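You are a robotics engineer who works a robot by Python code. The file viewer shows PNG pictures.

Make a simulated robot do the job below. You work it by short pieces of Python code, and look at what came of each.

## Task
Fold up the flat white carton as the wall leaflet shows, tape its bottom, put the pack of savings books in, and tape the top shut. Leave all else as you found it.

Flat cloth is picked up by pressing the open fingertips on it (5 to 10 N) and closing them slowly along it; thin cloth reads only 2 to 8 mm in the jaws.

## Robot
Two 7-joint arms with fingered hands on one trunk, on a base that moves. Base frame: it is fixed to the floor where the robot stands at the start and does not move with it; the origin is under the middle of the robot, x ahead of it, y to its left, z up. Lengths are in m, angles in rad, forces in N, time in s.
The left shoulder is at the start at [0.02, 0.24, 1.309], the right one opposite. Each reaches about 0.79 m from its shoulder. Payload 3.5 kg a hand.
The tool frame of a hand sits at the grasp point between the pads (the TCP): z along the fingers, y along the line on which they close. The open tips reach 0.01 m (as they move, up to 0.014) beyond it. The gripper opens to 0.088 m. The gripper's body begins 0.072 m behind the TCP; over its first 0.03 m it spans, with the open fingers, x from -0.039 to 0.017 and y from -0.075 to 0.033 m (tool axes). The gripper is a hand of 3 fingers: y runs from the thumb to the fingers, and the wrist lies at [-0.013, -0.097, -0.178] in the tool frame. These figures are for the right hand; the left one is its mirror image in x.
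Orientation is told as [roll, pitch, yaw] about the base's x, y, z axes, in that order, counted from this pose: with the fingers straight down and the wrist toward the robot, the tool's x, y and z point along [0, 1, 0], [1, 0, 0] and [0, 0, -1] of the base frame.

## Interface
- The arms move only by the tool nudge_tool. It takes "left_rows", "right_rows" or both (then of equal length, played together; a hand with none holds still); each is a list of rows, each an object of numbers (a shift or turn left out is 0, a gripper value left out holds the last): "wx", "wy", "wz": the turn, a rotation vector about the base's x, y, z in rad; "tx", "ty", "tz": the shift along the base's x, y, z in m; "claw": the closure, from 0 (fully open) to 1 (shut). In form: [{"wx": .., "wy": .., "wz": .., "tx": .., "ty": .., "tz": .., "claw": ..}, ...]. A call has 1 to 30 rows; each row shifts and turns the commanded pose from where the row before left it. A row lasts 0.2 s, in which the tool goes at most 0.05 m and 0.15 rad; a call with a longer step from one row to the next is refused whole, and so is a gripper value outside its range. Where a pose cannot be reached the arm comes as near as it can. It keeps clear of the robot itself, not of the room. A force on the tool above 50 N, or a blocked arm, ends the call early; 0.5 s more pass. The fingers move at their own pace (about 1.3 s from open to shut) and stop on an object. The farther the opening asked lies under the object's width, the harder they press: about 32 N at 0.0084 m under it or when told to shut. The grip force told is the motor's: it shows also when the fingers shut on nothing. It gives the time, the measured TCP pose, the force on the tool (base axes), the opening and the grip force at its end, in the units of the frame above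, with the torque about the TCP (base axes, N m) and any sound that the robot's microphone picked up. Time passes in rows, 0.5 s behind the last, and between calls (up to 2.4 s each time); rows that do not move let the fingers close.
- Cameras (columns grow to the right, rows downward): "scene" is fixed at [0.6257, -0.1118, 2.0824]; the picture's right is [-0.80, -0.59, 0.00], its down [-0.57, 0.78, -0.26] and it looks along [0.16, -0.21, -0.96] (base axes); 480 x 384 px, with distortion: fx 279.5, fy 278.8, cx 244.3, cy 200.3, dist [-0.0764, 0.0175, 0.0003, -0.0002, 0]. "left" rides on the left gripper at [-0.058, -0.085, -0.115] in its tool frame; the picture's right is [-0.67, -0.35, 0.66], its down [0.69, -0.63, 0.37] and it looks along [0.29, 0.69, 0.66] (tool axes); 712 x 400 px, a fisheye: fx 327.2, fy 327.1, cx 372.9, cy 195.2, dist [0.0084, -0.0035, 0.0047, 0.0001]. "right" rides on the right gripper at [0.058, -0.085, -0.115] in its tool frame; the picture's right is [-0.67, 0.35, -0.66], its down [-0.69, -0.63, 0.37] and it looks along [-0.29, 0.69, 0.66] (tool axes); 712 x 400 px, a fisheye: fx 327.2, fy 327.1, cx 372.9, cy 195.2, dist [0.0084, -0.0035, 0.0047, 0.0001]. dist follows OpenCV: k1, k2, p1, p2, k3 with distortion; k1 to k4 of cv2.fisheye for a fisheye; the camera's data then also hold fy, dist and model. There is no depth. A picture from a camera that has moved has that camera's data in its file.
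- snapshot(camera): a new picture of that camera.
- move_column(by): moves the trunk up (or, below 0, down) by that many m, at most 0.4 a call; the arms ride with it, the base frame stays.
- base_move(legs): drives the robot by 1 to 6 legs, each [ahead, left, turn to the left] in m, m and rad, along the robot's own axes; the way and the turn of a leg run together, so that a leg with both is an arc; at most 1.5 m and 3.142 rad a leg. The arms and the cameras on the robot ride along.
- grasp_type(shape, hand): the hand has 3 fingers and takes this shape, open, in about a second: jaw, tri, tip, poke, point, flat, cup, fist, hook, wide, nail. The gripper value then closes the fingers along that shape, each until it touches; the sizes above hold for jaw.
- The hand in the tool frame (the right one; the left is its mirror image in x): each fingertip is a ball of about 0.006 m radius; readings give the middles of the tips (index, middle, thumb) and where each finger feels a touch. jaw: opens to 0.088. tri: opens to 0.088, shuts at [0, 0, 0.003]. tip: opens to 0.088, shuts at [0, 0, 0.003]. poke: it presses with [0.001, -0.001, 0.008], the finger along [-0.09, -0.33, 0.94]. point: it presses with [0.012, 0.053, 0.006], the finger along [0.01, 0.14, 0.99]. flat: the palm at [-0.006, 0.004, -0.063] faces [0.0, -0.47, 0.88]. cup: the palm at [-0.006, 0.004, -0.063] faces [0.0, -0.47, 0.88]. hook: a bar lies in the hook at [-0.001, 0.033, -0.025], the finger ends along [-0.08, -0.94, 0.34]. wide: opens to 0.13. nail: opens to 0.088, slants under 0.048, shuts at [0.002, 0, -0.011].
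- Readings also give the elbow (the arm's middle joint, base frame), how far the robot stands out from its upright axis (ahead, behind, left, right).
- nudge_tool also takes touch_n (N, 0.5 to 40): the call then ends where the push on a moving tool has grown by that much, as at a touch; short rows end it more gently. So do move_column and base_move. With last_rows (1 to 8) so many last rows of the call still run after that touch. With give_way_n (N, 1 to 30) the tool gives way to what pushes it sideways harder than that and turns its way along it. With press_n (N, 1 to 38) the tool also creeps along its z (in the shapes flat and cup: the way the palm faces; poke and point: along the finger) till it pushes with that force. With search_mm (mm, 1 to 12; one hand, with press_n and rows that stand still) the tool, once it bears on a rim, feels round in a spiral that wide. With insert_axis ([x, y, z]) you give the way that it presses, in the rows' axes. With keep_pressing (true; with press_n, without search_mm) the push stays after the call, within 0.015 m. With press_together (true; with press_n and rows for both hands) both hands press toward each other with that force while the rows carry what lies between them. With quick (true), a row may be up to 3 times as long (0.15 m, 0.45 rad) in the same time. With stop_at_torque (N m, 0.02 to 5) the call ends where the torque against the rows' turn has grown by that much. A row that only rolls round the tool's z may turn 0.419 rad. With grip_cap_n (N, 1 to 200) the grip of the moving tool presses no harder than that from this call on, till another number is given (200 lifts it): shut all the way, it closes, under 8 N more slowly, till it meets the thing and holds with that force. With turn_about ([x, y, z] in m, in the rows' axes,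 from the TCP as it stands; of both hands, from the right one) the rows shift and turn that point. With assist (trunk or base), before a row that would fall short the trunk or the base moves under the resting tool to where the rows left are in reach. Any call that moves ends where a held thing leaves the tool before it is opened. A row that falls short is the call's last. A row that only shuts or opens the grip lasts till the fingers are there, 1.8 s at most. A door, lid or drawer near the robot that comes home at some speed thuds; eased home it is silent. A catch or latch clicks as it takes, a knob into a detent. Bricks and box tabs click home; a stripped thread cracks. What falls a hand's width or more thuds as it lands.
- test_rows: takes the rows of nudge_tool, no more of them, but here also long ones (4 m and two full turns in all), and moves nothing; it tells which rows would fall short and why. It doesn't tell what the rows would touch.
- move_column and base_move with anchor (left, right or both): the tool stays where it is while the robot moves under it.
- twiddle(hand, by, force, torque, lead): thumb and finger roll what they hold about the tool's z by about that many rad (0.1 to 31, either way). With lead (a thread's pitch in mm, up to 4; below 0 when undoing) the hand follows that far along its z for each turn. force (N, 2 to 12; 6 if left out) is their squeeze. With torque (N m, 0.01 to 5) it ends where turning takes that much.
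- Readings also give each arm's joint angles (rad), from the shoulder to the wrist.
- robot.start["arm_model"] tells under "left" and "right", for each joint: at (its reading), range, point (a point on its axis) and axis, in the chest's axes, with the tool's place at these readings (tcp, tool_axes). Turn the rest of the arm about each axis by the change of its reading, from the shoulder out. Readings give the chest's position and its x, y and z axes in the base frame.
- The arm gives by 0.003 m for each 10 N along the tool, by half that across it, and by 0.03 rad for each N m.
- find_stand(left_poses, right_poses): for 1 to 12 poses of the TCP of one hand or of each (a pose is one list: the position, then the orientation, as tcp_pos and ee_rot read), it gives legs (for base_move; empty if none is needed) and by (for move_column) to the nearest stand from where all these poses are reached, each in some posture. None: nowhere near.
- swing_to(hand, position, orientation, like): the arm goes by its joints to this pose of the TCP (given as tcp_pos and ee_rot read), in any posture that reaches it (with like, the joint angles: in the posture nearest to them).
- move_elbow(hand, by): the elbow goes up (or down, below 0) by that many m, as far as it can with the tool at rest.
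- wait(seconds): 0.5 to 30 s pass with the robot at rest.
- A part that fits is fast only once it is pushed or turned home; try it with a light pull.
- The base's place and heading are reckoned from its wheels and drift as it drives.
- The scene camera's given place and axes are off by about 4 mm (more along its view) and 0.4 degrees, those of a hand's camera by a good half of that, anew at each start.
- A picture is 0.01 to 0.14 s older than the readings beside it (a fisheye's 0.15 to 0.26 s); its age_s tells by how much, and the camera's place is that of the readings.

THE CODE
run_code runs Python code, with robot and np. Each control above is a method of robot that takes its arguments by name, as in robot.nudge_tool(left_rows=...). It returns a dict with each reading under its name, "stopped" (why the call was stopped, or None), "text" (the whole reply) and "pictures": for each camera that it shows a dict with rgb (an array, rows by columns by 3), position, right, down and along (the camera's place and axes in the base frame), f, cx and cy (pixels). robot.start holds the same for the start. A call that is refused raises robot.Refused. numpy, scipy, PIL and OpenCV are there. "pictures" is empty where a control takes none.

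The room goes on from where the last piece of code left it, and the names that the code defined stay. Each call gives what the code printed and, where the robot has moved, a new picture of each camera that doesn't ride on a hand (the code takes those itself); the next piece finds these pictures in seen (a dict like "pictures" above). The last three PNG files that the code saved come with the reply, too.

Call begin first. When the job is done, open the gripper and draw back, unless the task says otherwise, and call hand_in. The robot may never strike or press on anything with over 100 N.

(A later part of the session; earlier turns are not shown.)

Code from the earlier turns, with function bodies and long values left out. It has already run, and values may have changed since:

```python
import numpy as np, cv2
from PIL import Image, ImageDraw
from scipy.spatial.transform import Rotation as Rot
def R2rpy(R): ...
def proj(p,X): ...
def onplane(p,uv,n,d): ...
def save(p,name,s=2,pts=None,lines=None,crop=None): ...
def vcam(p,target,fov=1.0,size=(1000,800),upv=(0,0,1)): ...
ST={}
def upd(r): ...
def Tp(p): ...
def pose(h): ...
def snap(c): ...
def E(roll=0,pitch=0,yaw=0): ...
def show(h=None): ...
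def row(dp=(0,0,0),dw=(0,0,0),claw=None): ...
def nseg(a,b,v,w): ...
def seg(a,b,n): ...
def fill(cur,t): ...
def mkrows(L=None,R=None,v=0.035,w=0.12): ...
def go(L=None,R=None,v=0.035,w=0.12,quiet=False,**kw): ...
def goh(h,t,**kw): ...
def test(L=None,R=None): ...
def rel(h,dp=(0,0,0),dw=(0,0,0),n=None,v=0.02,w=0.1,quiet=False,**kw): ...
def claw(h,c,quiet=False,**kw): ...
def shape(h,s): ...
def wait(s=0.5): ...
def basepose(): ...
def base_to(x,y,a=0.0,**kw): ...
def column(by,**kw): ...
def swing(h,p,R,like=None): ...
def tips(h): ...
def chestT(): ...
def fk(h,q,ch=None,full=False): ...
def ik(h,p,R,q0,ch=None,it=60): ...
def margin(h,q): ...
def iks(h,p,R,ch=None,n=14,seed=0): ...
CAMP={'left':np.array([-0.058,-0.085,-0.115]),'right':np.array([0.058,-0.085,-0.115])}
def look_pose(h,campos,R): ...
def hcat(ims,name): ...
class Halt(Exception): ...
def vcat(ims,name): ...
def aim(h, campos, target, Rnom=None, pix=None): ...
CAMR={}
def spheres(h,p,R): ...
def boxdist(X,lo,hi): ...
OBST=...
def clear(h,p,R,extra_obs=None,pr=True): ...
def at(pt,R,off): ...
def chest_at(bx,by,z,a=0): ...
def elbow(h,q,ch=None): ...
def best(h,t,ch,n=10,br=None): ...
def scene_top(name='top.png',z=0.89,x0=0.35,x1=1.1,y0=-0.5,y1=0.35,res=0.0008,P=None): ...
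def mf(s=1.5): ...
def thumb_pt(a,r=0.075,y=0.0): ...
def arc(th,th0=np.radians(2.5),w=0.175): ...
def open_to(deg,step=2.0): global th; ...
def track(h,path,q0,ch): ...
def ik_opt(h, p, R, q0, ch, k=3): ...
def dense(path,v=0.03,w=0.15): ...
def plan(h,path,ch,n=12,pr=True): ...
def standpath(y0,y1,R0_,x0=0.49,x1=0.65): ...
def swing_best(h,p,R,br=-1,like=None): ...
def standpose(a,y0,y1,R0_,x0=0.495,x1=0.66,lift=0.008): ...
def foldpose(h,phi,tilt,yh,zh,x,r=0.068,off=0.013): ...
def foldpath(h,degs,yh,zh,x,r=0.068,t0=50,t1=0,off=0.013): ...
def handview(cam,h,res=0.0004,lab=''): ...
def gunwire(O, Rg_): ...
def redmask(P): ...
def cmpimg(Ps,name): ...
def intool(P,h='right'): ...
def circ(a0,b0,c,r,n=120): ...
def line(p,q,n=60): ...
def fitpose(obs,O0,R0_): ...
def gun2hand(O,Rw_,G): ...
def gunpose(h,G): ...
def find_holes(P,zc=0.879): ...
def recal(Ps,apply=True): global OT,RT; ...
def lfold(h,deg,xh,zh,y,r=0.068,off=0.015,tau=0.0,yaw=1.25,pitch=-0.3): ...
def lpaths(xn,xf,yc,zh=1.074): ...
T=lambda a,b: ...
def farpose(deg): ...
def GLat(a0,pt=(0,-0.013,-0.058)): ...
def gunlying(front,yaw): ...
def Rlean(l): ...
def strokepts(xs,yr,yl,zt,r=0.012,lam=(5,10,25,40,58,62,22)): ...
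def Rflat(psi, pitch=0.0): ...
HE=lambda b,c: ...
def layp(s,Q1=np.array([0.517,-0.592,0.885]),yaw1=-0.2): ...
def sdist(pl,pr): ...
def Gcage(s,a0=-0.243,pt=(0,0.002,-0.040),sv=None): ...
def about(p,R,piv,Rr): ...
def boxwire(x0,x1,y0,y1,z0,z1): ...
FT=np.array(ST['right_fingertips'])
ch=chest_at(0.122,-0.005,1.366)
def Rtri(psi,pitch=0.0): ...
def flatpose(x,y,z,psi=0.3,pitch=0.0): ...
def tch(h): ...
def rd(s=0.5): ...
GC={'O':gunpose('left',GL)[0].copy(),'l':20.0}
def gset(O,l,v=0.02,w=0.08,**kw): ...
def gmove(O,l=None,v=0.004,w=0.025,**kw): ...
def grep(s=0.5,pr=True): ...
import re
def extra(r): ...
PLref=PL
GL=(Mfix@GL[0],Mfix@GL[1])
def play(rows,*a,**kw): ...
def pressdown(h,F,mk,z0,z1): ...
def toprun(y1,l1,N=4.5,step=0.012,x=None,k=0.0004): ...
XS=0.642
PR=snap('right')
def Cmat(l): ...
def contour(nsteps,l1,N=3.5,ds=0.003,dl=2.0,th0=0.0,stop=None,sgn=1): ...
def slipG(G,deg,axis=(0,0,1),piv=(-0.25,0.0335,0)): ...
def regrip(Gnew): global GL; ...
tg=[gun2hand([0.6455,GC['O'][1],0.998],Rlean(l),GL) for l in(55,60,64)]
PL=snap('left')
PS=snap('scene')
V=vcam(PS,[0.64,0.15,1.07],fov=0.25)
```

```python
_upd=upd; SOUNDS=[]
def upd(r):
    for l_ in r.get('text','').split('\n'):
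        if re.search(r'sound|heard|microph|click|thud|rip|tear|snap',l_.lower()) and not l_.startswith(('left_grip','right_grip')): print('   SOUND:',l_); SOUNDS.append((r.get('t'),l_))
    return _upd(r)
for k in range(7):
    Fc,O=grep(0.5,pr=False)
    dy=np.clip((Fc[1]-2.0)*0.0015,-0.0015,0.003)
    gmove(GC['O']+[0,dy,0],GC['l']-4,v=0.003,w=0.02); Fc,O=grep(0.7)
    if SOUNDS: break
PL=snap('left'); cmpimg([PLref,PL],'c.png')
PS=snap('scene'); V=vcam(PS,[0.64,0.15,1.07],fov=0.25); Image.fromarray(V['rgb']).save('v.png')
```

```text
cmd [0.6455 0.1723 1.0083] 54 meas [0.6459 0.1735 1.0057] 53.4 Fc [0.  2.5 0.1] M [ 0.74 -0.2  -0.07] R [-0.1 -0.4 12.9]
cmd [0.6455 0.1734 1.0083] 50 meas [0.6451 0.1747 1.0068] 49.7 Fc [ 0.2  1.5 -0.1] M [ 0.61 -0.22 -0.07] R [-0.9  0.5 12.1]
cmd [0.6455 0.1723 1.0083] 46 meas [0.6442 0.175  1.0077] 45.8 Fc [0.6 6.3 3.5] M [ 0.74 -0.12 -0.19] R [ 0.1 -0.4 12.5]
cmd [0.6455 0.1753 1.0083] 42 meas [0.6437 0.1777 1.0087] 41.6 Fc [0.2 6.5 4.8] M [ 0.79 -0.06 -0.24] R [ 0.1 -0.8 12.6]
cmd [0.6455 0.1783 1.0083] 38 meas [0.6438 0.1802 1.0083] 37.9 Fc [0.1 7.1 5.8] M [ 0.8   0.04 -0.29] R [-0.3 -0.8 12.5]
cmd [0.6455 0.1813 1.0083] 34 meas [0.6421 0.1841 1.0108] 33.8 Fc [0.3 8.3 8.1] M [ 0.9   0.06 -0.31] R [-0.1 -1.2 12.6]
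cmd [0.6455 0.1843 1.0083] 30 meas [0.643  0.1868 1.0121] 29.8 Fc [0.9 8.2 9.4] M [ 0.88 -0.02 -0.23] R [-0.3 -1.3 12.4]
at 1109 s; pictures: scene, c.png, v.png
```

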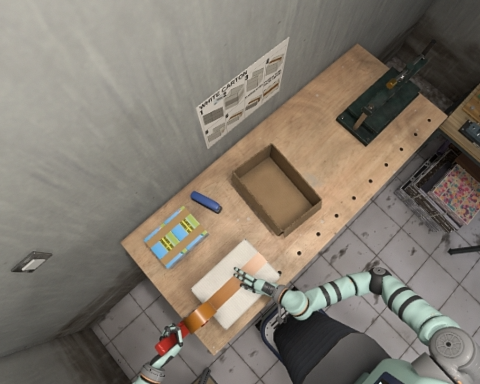

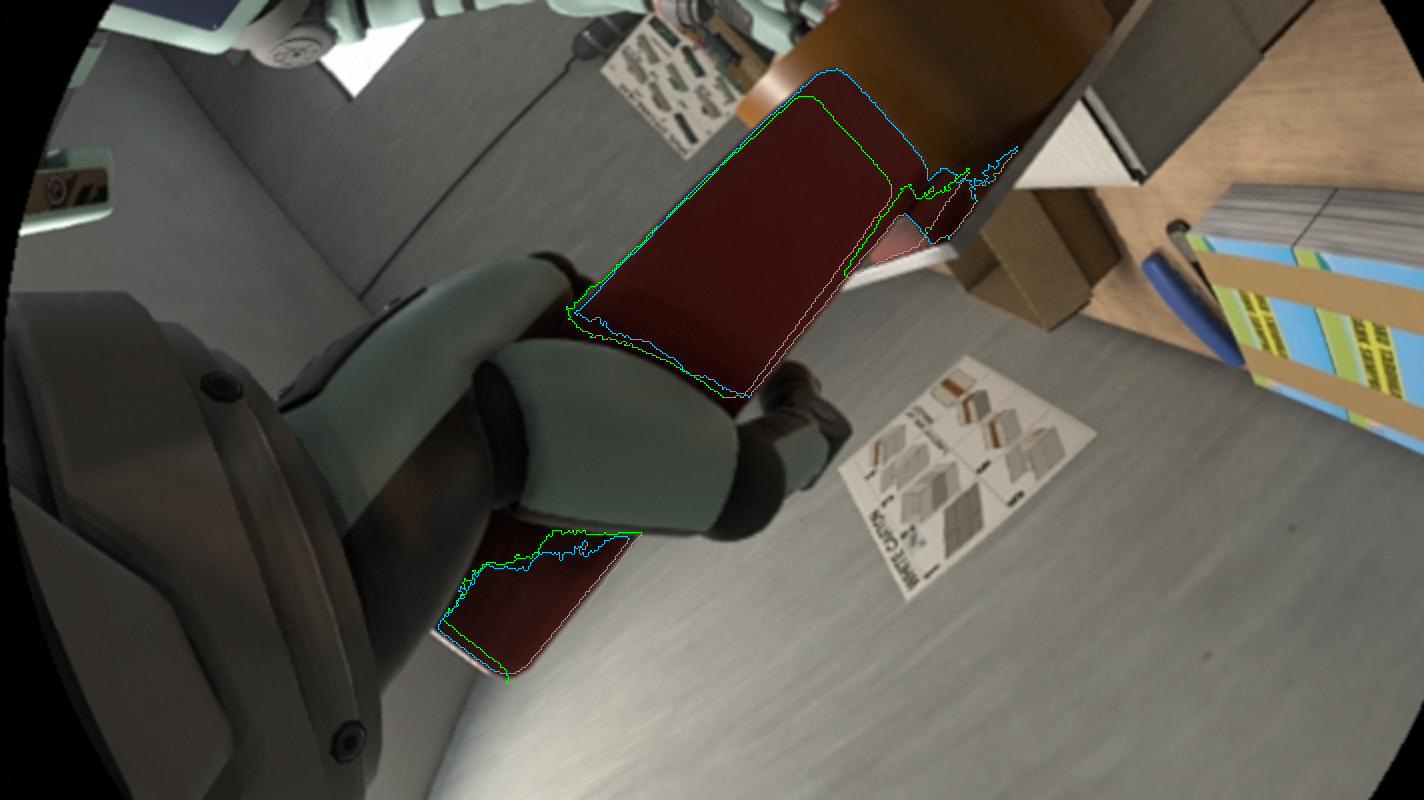

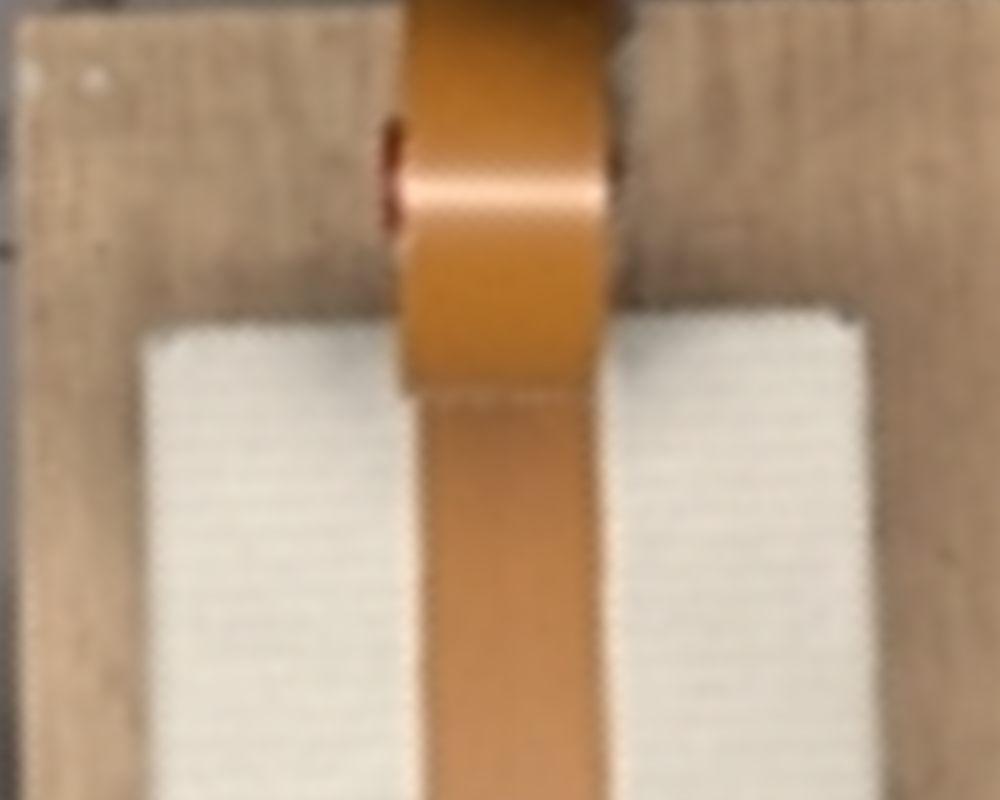

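```python
for k in range(8):
    gmove(GC['O']+[0,-0.0008,0.0],GC['l']+3,v=0.003,w=0.02); Fc,O=grep(0.5)
    if np.linalg.norm(Fc)<0.9: break
PL=snap('left'); cmpimg([PLref,PL],'c.png')
def viewsearch(h,cams,target,obs,pixs,chx,tipsT=None,other=None,n=4):
    out=[]
    for cp in cams:
        d=np.array(target)-cp; d/=np.linalg.norm(d)
        for pix in pixs:
            base=aim(h,cp,target,Rnom=E(0,-1,0),pix=pix)[1]
            for ro in np.arange(-3,3.01,0.5):
                ps=look_pose(h,cp,Rot.from_rotvec(d*ro).as_matrix()@base)
                c=clear(h,*ps,extra_obs=obs,pr=False)[0]
                if tipsT is not None:
                    T_=ps[0]+tipsT@ps[1].T; O_=dict(OBST); O_.update(obs); c=min(c,min(boxdist(T_,lo,hi).min() for lo,hi in O_.values())-0.012)
                if c<0.015: continue
                if other is not None and (sdist(other,ps) if h=='right' else sdist(ps,other))[0]<0.04: continue
                S_=iks(h,ps[0],ps[1],chx,n)
                if len(S_): out.append((round(max(margin(h,q) for q in S_),2),round(c,3),cp,pix,ro,ps))
    out.sort(key=lambda r:-r[0]); return out
ob={'box':([0.546,-0.097,0.88],[0.734,0.171,1.075]),'gun':([0.60,0.15,0.98],[0.68,0.40,1.25])}
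VS=viewsearch('right',[np.array([0.44,0.20,1.03]),np.array([0.47,0.21,1.08])],[0.645,0.178,1.02],ob,[(150,200),(280,120)],ch,FT,pose('left'))
for r_ in VS[:8]: print(r_[:5],np.round(r_[5][0],3),R2rpy(r_[5][1]),np.round(r_[5][0]+r_[5][1]@[-0.013,-0.097,-0.178],3))
```

```text
cmd [0.6455 0.1835 1.0083] 33 meas [0.6445 0.1857 1.0108] 32.8 Fc [0.5 4.4 4. ] M [ 0.65 -0.15 -0.13] R [-0.7 -0.4 12.6]
cmd [0.6455 0.1827 1.0083] 36 meas [0.6439 0.183  1.0109] 36.1 Fc [0.  2.7 2.1] M [ 0.5  -0.13 -0.09] R [-0.4 -1.  13.3]
cmd [0.6455 0.1819 1.0083] 39 meas [0.6441 0.1809 1.0105] 39.4 Fc [-0.3  0.6 -0.1] M [ 0.27 -0.17  0.01] R [-0.2  0.6 12.9]
(np.float64(0.1), np.float64(0.034), array([0.44, 0.2 , 1.03]), (150, 200), np.float64(0.0)) [0.555 0.104 1.067] [-0.0165 -1.1952 -0.2843] [0.359 0.151 1.042]
(np.float64(0.08), 0.018, array([0.47, 0.21, 1.08]), (150, 200), np.float64(0.5)) [0.569 0.097 1.045] [ 0.479  -0.7556 -0.8644] [0.384 0.169 1.089]
at 1113 s; pictures: scene, c.png
```

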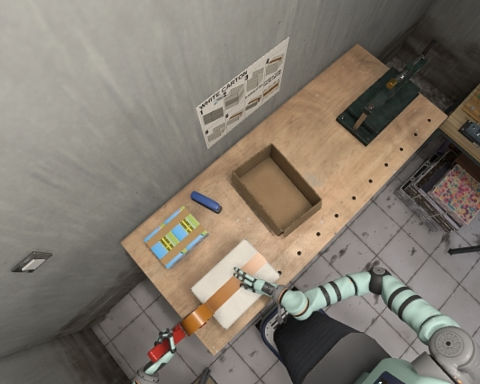

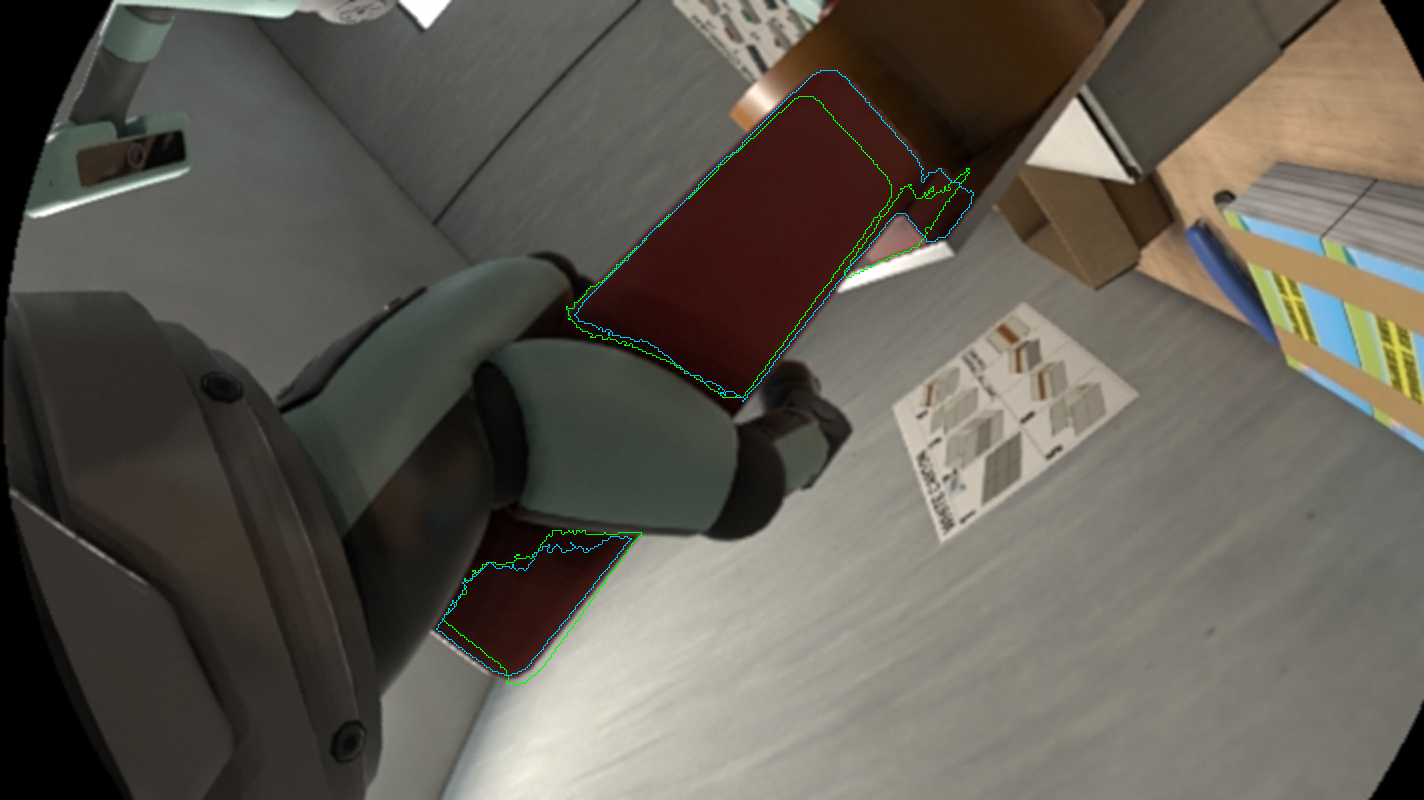

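```python
def campic(h,ps):
    P_=dict(PR if h=='right' else PL); Rc=ps[1]@CAMR[h]; P_['position']=ps[0]+ps[1]@CAMP[h]
    return P_,Rc
print(np.round(CAMR['right'],2))
for psi,x,y,pit in[(-0.3,0.62,0.125,0.1),(-0.15,0.60,0.135,0.1),(0,0.58,0.15,0.1),(-0.45,0.62,0.10,0.1),(0.1,0.555,0.16,0.1),(-0.3,0.60,0.115,0.25)]:
    ps=flatpose(x,y,1.072,psi,pit); cam=ps[0]+ps[1]@CAMP['right']
    q=intool(PR); # camera in tool frame
    Pv=dict(PR); Pv['position']=cam
    for k_,i_ in(('right',0),('down',1),('along',2)): Pv[k_]=ps[1]@intool(snap_last if False else PRflat)[k_] if False else ps[1]@np.array([[-0.67,0.35,-0.66],[-0.69,-0.63,0.37],[-0.29,0.69,0.66]][i_])
    print(psi,np.round(cam,3),'pix2x',np.round(proj(Pv,[[0.62,0.185,1.0],[0.62,0.172,1.07]])*2).tolist(),[np.round(ps[0]+ps[1]@t,3).tolist() for t in FT])
    test(R=[flatpose(XS,0.03,1.09,0.3,0.07),(ps[0]+[0,0,0.02],ps[1]),ps])
```

```text
[[-0.67  0.35 -0.65]
 [-0.68 -0.63  0.37]
 [-0.28  0.7   0.66]]
-0.3 [0.469 0.208 1.098] pix2x [[433.0, 294.0], [659.0, 144.0]] [[0.635, 0.106, 1.076], [0.637, 0.084, 1.075], [0.606, 0.144, 1.08]]
TEST 4 every row is in reach
right fingertips at the last pose, as now bent (base frame): [[0.658, -0.046, 1.075], [0.656, -0.066, 1.076], [0.637, -0.01, 1.078]]
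-0.15 [0.439 0.194 1.098] pix2x [[489.0, 277.0], [690.0, 152.0]] [[0.618, 0.119, 1.076], [0.623, 0.097, 1.075], [0.583, 0.151, 1.08]]
TEST 4 every row is in reach
right fingertips at the last pose, as now bent (base frame): [[0.644, -0.03, 1.075], [0.646, -0.05, 1.076], [0.618, 0.003, 1.078]]
0 [0.412 0.184 1.098] pix2x [[555.0, 292.0], [737.0, 189.0]] [[0.6, 0.136, 1.076], [0.609, 0.116, 1.075], [0.561, 0.164, 1.08]]
TEST 4 every row is in reach
right fingertips at the last pose, as now bent (base frame): [[0.632, -0.008, 1.075], [0.636, -0.027, 1.076], [0.6, 0.02, 1.078]]
-0.45 [0.483 0.204 1.098] pix2x [[346.0, 260.0], [584.0, 80.0]] [[0.632, 0.079, 1.076], [0.631, 0.057, 1.075], [0.609, 0.12, 1.08]]
TEST 5 every row is in reach
right fingertips at the last pose, as now bent (base frame): [[0.649, -0.072, 1.075], [0.644, -0.091, 1.077], [0.633, -0.033, 1.078]]
0.1 [0.384 0.177 1.098] pix2x [[606.0, 304.0], [771.0, 216.0]] [[0.577, 0.149, 1.076], [0.587, 0.129, 1.075], [0.535, 0.172, 1.08]]
TEST 4 every row is in reach
right fingertips at the last pose, as now bent (base frame): [[0.612, 0.009, 1.075], [0.618, -0.009, 1.076], [0.578, 0.034, 1.078]]
-0.3 [0.455 0.196 1.122] pix2x [[443.0, 229.0], [633.0, 95.0]] [[0.616, 0.096, 1.073], [0.617, 0.074, 1.071], [0.587, 0.133, 1.083]]
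TEST 4 every row is in reach
right fingertips at the last pose, as now bent (base frame): [[0.637, -0.052, 1.072], [0.636, -0.072, 1.072], [0.617, -0.016, 1.08]]
at 1113 s; pictures: scene
```

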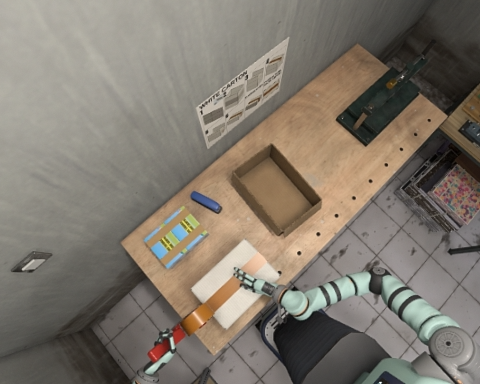

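```python
mkH=lambda z:flatpose(0.622,0.093,z,-0.45,0.1)
rel('right',(0,0,0.014),v=0.003,quiet=True); grep()
go(R=[flatpose(XS,0.03,1.092,0.3,0.07),mkH(1.092)],v=0.015,w=0.07,quiet=True); grep()
pressdown('right',8.5,mkH,1.074,1.055); grep()
PR=snap('right'); save(PR,'r.png',2,lines=gunwire(*gunpose('left',GL))); V=vcam(PR,[0.635,0.185,1.03],fov=0.75); Image.fromarray(V['rgb']).save('v.png')
```

```text
cmd [0.6455 0.1819 1.0083] 39 meas [0.6479 0.181  1.0086] 39.0 Fc [-0.4  0.3  0.2] M [ 0.29 -0.17 -0.08] R [-0.1  0.3 -0.4]
cmd [0.6455 0.1819 1.0083] 39 meas [0.648  0.1805 1.0086] 39.1 Fc [ 0.  -0.2 -0.2] M [ 0.2  -0.21 -0.01] R [-0.1 -0.2 -0.4]
press 7 [ 0.4  0.2 11.8] [1.077  1.0768 1.0782] [[0.0095, 0.0791, -0.0181], [-0.0094, 0.0871, -0.0126], [0.035, 0.0459, -0.0351]]
cmd [0.6455 0.1819 1.0083] 39 meas [0.6467 0.1797 1.0084] 39.0 Fc [-0.5  0.   0.2] M [ 0.25 -0.2   0.01] R [ 0.6 -0.5 12.5]
at 1131 s; pictures: scene, r.png, v.png
```

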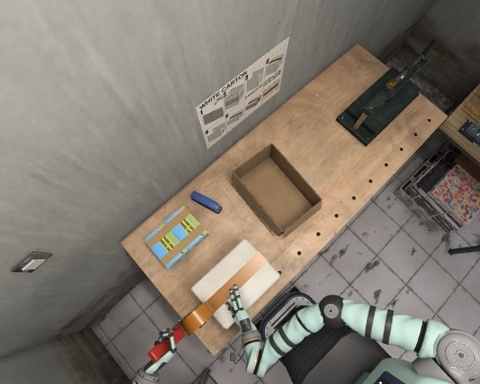

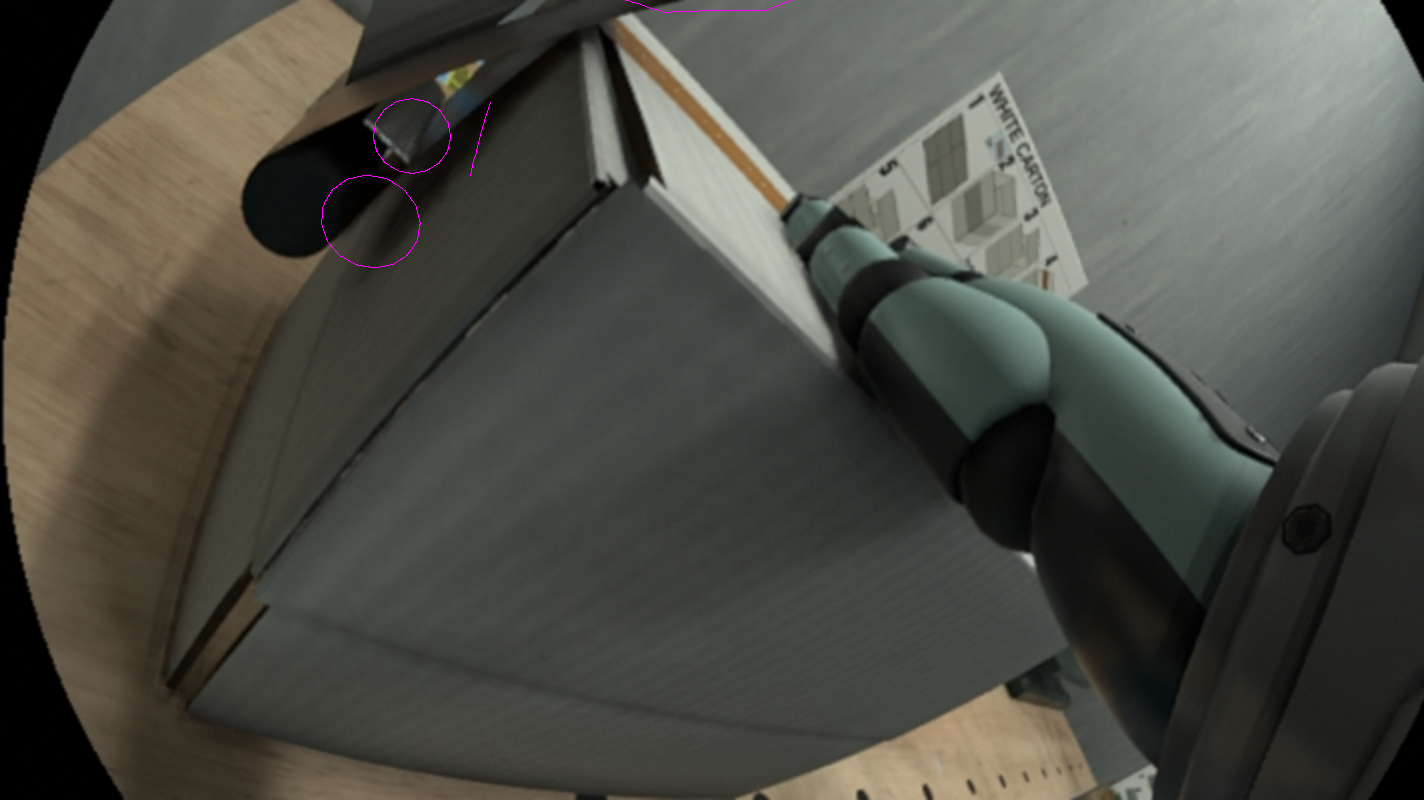

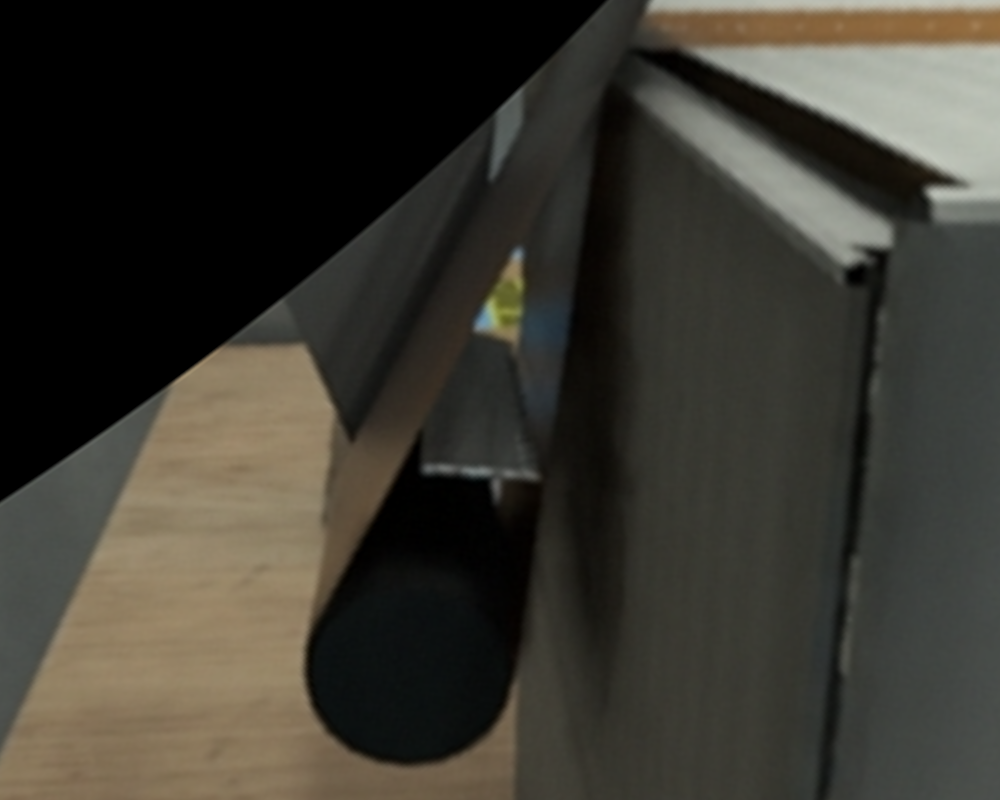

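```python
for nm,uv,x in(('roller c',(410,668),0.6195),('roller L',(306,665),0.6195),('roller R',(514,665),0.6195),('blade tip',(540,478),0.6205),('blade root',(424,468),0.6205),('tape at edge',(605,95),0.622),('flap end',(690,48),0.622),('corner wall top',(845,272),0.553),('corner wall',(822,795),0.553)):
    print(nm,np.round(onplane(V,np.array(uv,float),[1,0,0],x),4))
print(gunpose('left',GL)[0])
```

```text
roller c [0.6195 0.1974 1.0009]
roller L [0.6195 0.21   1.002 ]
roller R [0.6195 0.1845 1.0007]
blade tip [0.6205 0.1814 1.0257]
blade root [0.6205 0.195  1.0274]
tape at edge [0.622  0.1748 1.0697]
flap end [0.622  0.1658 1.0745]
corner wall top [0.553  0.1719 1.0692]
corner wall [0.553  0.1699 1.0329]
[0.6467 0.1797 1.0084]
at 1131 s; pictures: none, as the robot has not moved
```

```python
regrip(slipG(GL,-4.4)); grep()
YW=0.1725
pts=[([0.6455,0.20,1.01],35),([0.6455,YW+0.016,1.062],90),([0.6455,YW+0.012,1.012],90),([0.6455,YW+0.016,1.012],25)]
path=[gun2hand(O,Rlean(l),GL) for O,l in pts]; print([np.round(p+R@[0.013,-0.097,-0.178],3).tolist() for p,R in path])
for bx,by,z in((0.17,0.04,1.25),(0.17,0.0,1.22),(0.15,0.04,1.20),(0.18,0.06,1.28)):
    print(bx,by,z); c_=chest_at(bx,by,z); r_=plan('left',path,c_,n=6,pr=False)
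    for m,Q_ in r_[:2]: print('  L',round(m,2),np.round(Q_[0],2),'max elbow y',np.round(max(elbow('left',q,c_)[1] for q in Q_),3),'min q4',np.round(Q_[:,3].min(),2))
    plan('right',[mkH(1.07)],c_,n=5)
show(); print(ST['stands out'])
```

```text
GC {'O': array([0.6455, 0.1988, 0.9989]), 'l': 34.59999999999992}
cmd [0.6455 0.1988 0.9989] 34.6 meas [0.6468 0.1965 0.999 ] 34.6 Fc [-0.2 -0.1  0. ] M [ 0.26 -0.19 -0.02] R [-0.1 -0.6 12.4]
[[0.591, 0.457, 1.255], [0.591, 0.536, 0.992], [0.591, 0.532, 0.942], [0.591, 0.399, 1.298]]
0.17 0.04 1.25
  L 0.7 [ 0.57  1.12 -0.16  1.72 -0.97  1.01  0.36] max elbow y 0.537 min q4 0.85
  L 0.7 [ 1.33  1.57 -1.42  1.75  0.18  0.89 -0.48] max elbow y 0.558 min q4 0.85
right 0.07 [ 1.68  0.11 -1.64  1.75  2.73  2.79 -2.02] -> [ 1.68  0.11 -1.64  1.75  2.73  2.79 -2.02] elb [ 0.5  -0.1   1.26] [ 0.5  -0.1   1.26]
0.17 0.0 1.22
  L 0.75 [ 1.35  1.66 -1.37  1.69  0.08  1.03 -0.4 ] max elbow y 0.524 min q4 0.88
  L 0.75 [ 0.56  1.16 -0.03  1.66 -0.99  1.16  0.35] max elbow y 0.502 min q4 0.88
right 0.04 [ 1.79  0.02 -1.58  1.64  2.78  2.82 -2.09] -> [ 1.79  0.02 -1.58  1.64  2.78  2.82 -2.09] elb [ 0.5  -0.11  1.25] [ 0.5  -0.11  1.25]
0.15 0.04 1.2
  L 0.75 [ 0.71  1.15 -0.13  1.68 -1.02  1.05  0.48] max elbow y 0.534 min q4 1.06
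  L 0.75 [ 1.47  1.6  -1.39  1.72  0.1   0.89 -0.3 ] max elbow y 0.559 min q4 1.06
right 0.03 [ 1.82  0.18 -1.57  1.79  2.79  2.83 -2.1 ] -> [ 1.82  0.18 -1.57  1.79  2.79  2.83 -2.1 ] elb [ 0.5  -0.11  1.25] [ 0.5  -0.11  1.25]
0.18 0.06 1.28
  L 0.65 [ 1.27  1.52 -1.43  1.79  0.26  0.83 -0.59] max elbow y 0.575 min q4 0.77
  L 0.65 [ 0.52  1.09 -0.23  1.76 -0.95  0.92  0.32] max elbow y 0.555 min q4 0.77
right 0.18 [ 0.44 -0.23 -0.91  1.76 -0.01 -2.43  1.95] -> [ 0.44 -0.23 -0.91  1.76 -0.01 -2.43  1.95] elb [ 0.32 -0.08  1.02] [ 0.32 -0.08  1.02]
right 0.11 [ 1.59  0.13 -1.71  1.78  2.71  2.75 -1.94] -> [ 1.59  0.13 -1.71  1.78  2.71  2.75 -1.94] elb [ 0.51 -0.1   1.27] [ 0.51 -0.1   1.27]
left p [0.6955 0.2775 1.2271] rpy [ 1.503 -0.066 -2.098] F [ 0.4  0.7 -3.3] M [ 0.26 -0.19 -0.02] w 0.0 g 0.1 fist q [ 0.6   1.02 -0.46  1.25 -0.81  1.23 -0.22]
right p [0.5722 0.0864 1.0234] rpy [-0.046 -0.44  -0.427] F [-0.1 -0.2 12.4] M [-0.02 -0.53  0.  ] w 0.0 g 0.1 flat q [ 1.18 -0.18 -1.56  1.08  1.03 -2.27  2.82]
[0.567, 0.249, 0.548, 0.315]
at 1131 s; pictures: scene
```

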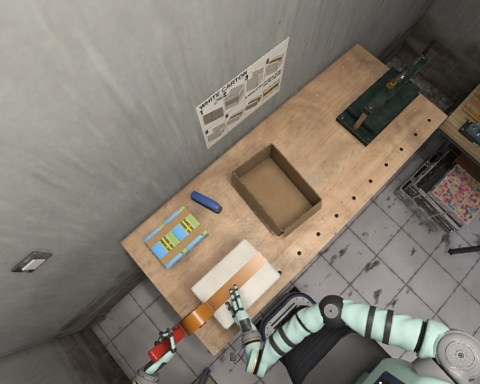

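```python
for bx,by,z,a in((0.17,0.01,1.28,0),(0.18,0.01,1.30,0),(0.15,0.015,1.27,0),(0.13,0.02,1.24,0),(0.16,0.02,1.29,-0.12)):
    c_=chest_at(bx,by,z,a); r_=plan('left',path,c_,n=5,pr=False)
    s=f'{bx} {by} {z} {a}: '
    if r_: m,Q_=r_[0]; s+=f"L {m:.2f} elb {max(elbow('left',q,c_)[1] for q in Q_):.3f} minq4 {Q_[:,3].min():.2f}"
    for ps in (mkH(1.07),flatpose(0.61,0.115,1.07,-0.25,0.15),flatpose(0.60,0.125,1.07,-0.1,0.2)):
        r2=plan('right',[ps],c_,n=5,pr=False); s+=' | R '+' '.join(f'{m:.2f}({Q_[0][5]:.1f})' for m,Q_ in r2[:2])
    print(s)
```

```text
0.17 0.01 1.28 0:  | R 0.11(2.8) | R 0.21(2.7) | R 0.33(-2.5) 0.30(2.6)
0.18 0.01 1.3 0:  | R 0.14(2.7) 0.10(-2.5) | R 0.22(2.6) | R 0.33(-2.5) 0.32(2.5)
0.15 0.015 1.27 0:  | R 0.14(2.7) | R 0.25(2.6) 0.25(-2.6) | R 0.35(2.5) 0.34(-2.5)
0.13 0.02 1.24 0: L 0.36 elb 0.525 minq4 0.40 | R 0.36(1.8) 0.13(2.7) | R 0.41(1.6) 0.23(2.6) | R 0.42(1.5) 0.33(2.5)
0.16 0.02 1.29 -0.12: L 0.41 elb 0.515 minq4 0.45 | R 0.23(2.6) 0.15(-2.6) | R 0.34(2.5) 0.23(-2.4) | R 0.42(2.4) 0.32(-2.4)
at 1131 s; pictures: none, as the robot has not moved
```

```python
mkH=lambda z:flatpose(0.612,0.11,z,-0.27,0.13)
rel('right',(0,0,0.014),v=0.003,quiet=True); go(R=mkH(1.095),v=0.01,w=0.05,quiet=True); grep()
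base_to(0.16,0.015,-0.13,anchor='both'); grep()
column(-0.09,anchor='both'); grep(); show(); print(ST['stands out'])
PR=snap('right'); PL=snap('left'); save(PR,'r.png',2,lines=gunwire(*gunpose('left',GL))+boxwire(0.548,0.734,-0.097,0.172,0.969,1.072))
```

```text
cmd [0.6455 0.1988 0.9989] 34.6 meas [0.6474 0.1956 0.9984] 34.7 Fc [-0.1  0.  -0.3] M [ 0.23 -0.24  0.01] R [0.1 0.4 0. ]
base (array([0.1619, 0.0151]), np.float64(-0.1356721135708603)) [0.494, 0.265, 0.583, 0.311]
cmd [0.6455 0.1988 0.9989] 34.6 meas [0.6443 0.1969 0.9986] 34.5 Fc [ 0.3 -0.1 -0.3] M [ 0.19 -0.21  0.  ] R [-0.2  0.2  0.3]
chest [0.1415 0.0186 1.2755] [-0.35, 0.105]
cmd [0.6455 0.1988 0.9989] 34.6 meas [0.6451 0.1955 0.9995] 34.5 Fc [-0.2 -0.1 -0.4] M [ 0.27 -0.22  0.02] R [-0.1  0.3 -0.5]
left p [0.6962 0.2757 1.2274] rpy [ 1.494 -0.068 -2.102] F [-0.2 -0.4 -3.8] M [ 0.27 -0.22  0.02] w 0.0 g 0.1 fist q [ 0.26  1.37 -0.13  1.72 -0.56  0.94  0.03]
right p [0.5603 0.0928 1.0533] rpy [-0.058 -0.393 -0.247] F [ 0.4 -0.8 -0.1] M [0.02 0.01 0.03] w 0.0 g 0.1 flat q [ 1.23 -0.06 -1.31  1.67  1.36 -2.83  2.92]
[0.495, 0.265, 0.598, 0.31]
at 1140 s; pictures: scene, r.png
```

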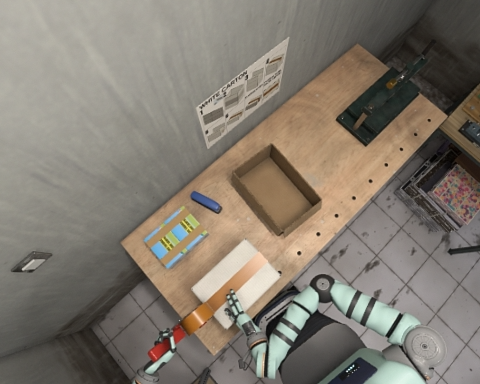

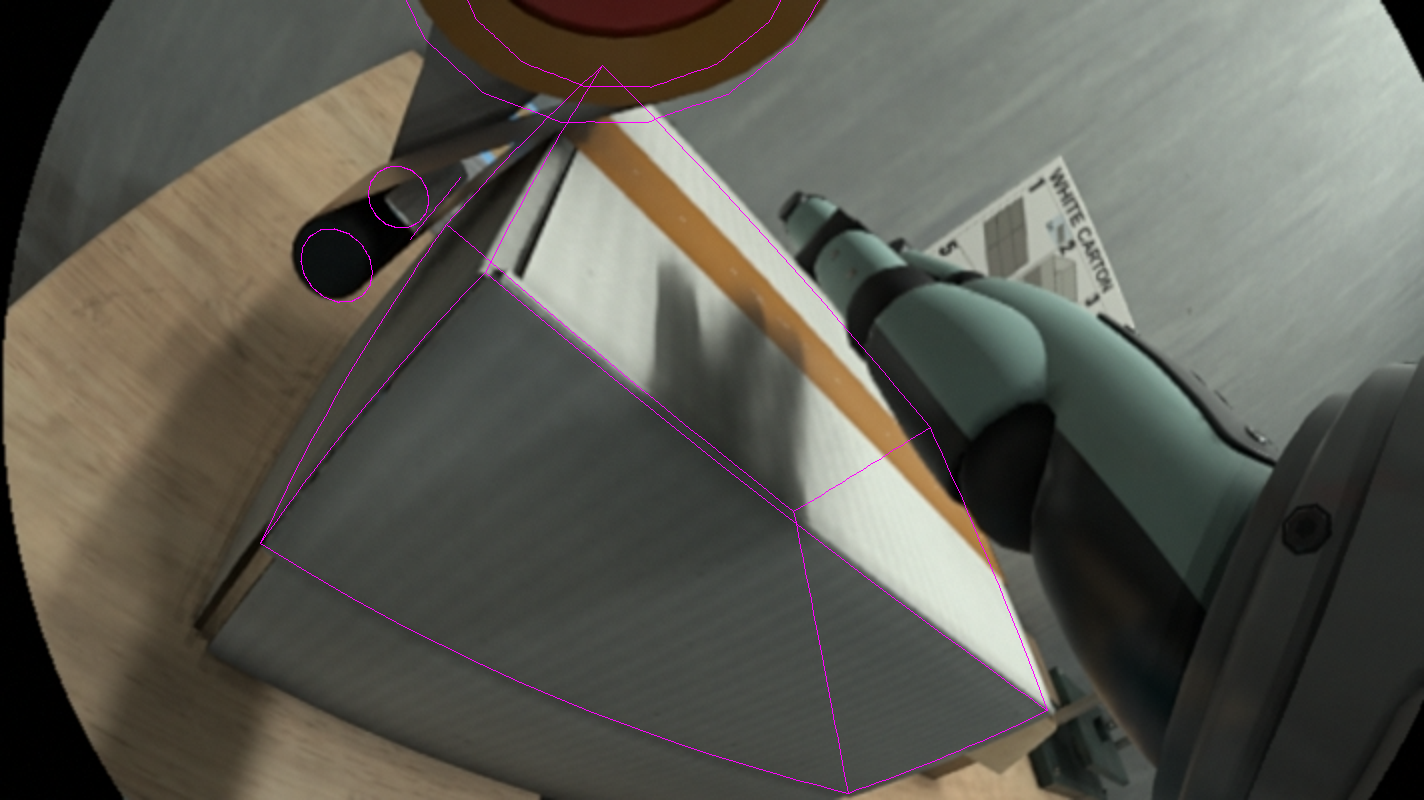

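```python
def elb(h): return np.round(Tp(ST[h+'_elbow']),3)
print(elb('left'))
r=upd(robot.move_elbow(hand='left',by=-0.12)); extra(r); print(elb('left'),ST['stands out']); grep()
pressdown('right',9,mkH,1.074,1.052)
print(test(L=[gun2hand([0.6455,0.197,1.03],Rlean(60),GL),gun2hand([0.6455,0.194,1.062],Rlean(90),GL),gun2hand([0.6455,0.182,1.02],Rlean(90),GL)]))
```

```text
[0.313 0.527 1.223]
[0.345 0.458 1.102] [0.495, 0.265, 0.553, 0.311]
cmd [0.6455 0.1988 0.9989] 34.6 meas [0.6449 0.1954 0.9991] 34.4 Fc [-0.1 -0.2  0.2] M [ 0.26 -0.22 -0.02] R [-0.2  0.3 -0. ]
press 7 [-0.5 -0.9 12. ] [1.0753 1.0761 1.0785] [[0.0097, 0.0804, -0.0179], [-0.0086, 0.0886, -0.0129], [0.0345, 0.0463, -0.0355]]
TEST 5 every row is in reach
left fingertips at the last pose, as now bent (base frame): [[0.763, 0.264, 1.058], [0.762, 0.27, 1.07], [0.764, 0.23, 1.072]]
{'stopped': None, 'text': 'every row is in reach\nleft fingertips at the last pose, as now bent (base frame): [[0.763, 0.264, 1.058], [0.762, 0.27, 1.07], [0.764, 0.23, 1.072]]', 'every row is in reach': '', 'left fingertips at the last pose, as now bent (base frame)': [[0.763, 0.264, 1.058], [0.762, 0.27, 1.07], [0.764, 0.23, 1.072]], 'pictures': {}}
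at 1152 s; pictures: scene
```

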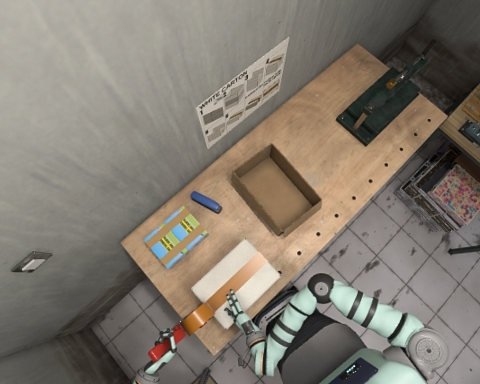

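```python
def side(name='v.png',t=(0.635,0.185,1.035),fov=0.7):
    global PR,V
    PR=snap('right'); V=vcam(PR,list(t),fov=fov,size=(700,700)); im=Image.fromarray(V['rgb']); 
    if name: im.save(name)
    return im
gmove([0.6455,0.197,1.010],60,v=0.003,w=0.04); grep(); i1=side(None); print(elb('left'))
gmove([0.6455,0.196,1.014],90,v=0.003,w=0.04); grep(); i2=side(None); print(elb('left'))
hcat([i1,i2],'v.png'); save(PR,'r.png',2,lines=gunwire(*gunpose('left',GL)))
PL=snap('left'); cmpimg([PLref,PL],'c.png')
```

```text
cmd [0.6455 0.197  1.01  ] 60 meas [0.6435 0.1944 1.0102] 59.6 Fc [ 0.  -0.2  0. ] M [ 0.39 -0.18  0.01] R [ 0.6 -1.  13.6]
[0.326 0.434 1.065]
cmd [0.6455 0.196  1.014 ] 90 meas [0.6432 0.1943 1.0144] 89.9 Fc [ 0.2 -0.1  0. ] M [ 0.48 -0.2   0.  ] R [ 0.1 -1.3 12.4]
[0.367 0.401 1.068]
at 1160 s; pictures: scene, v.png, r.png, c.png
```

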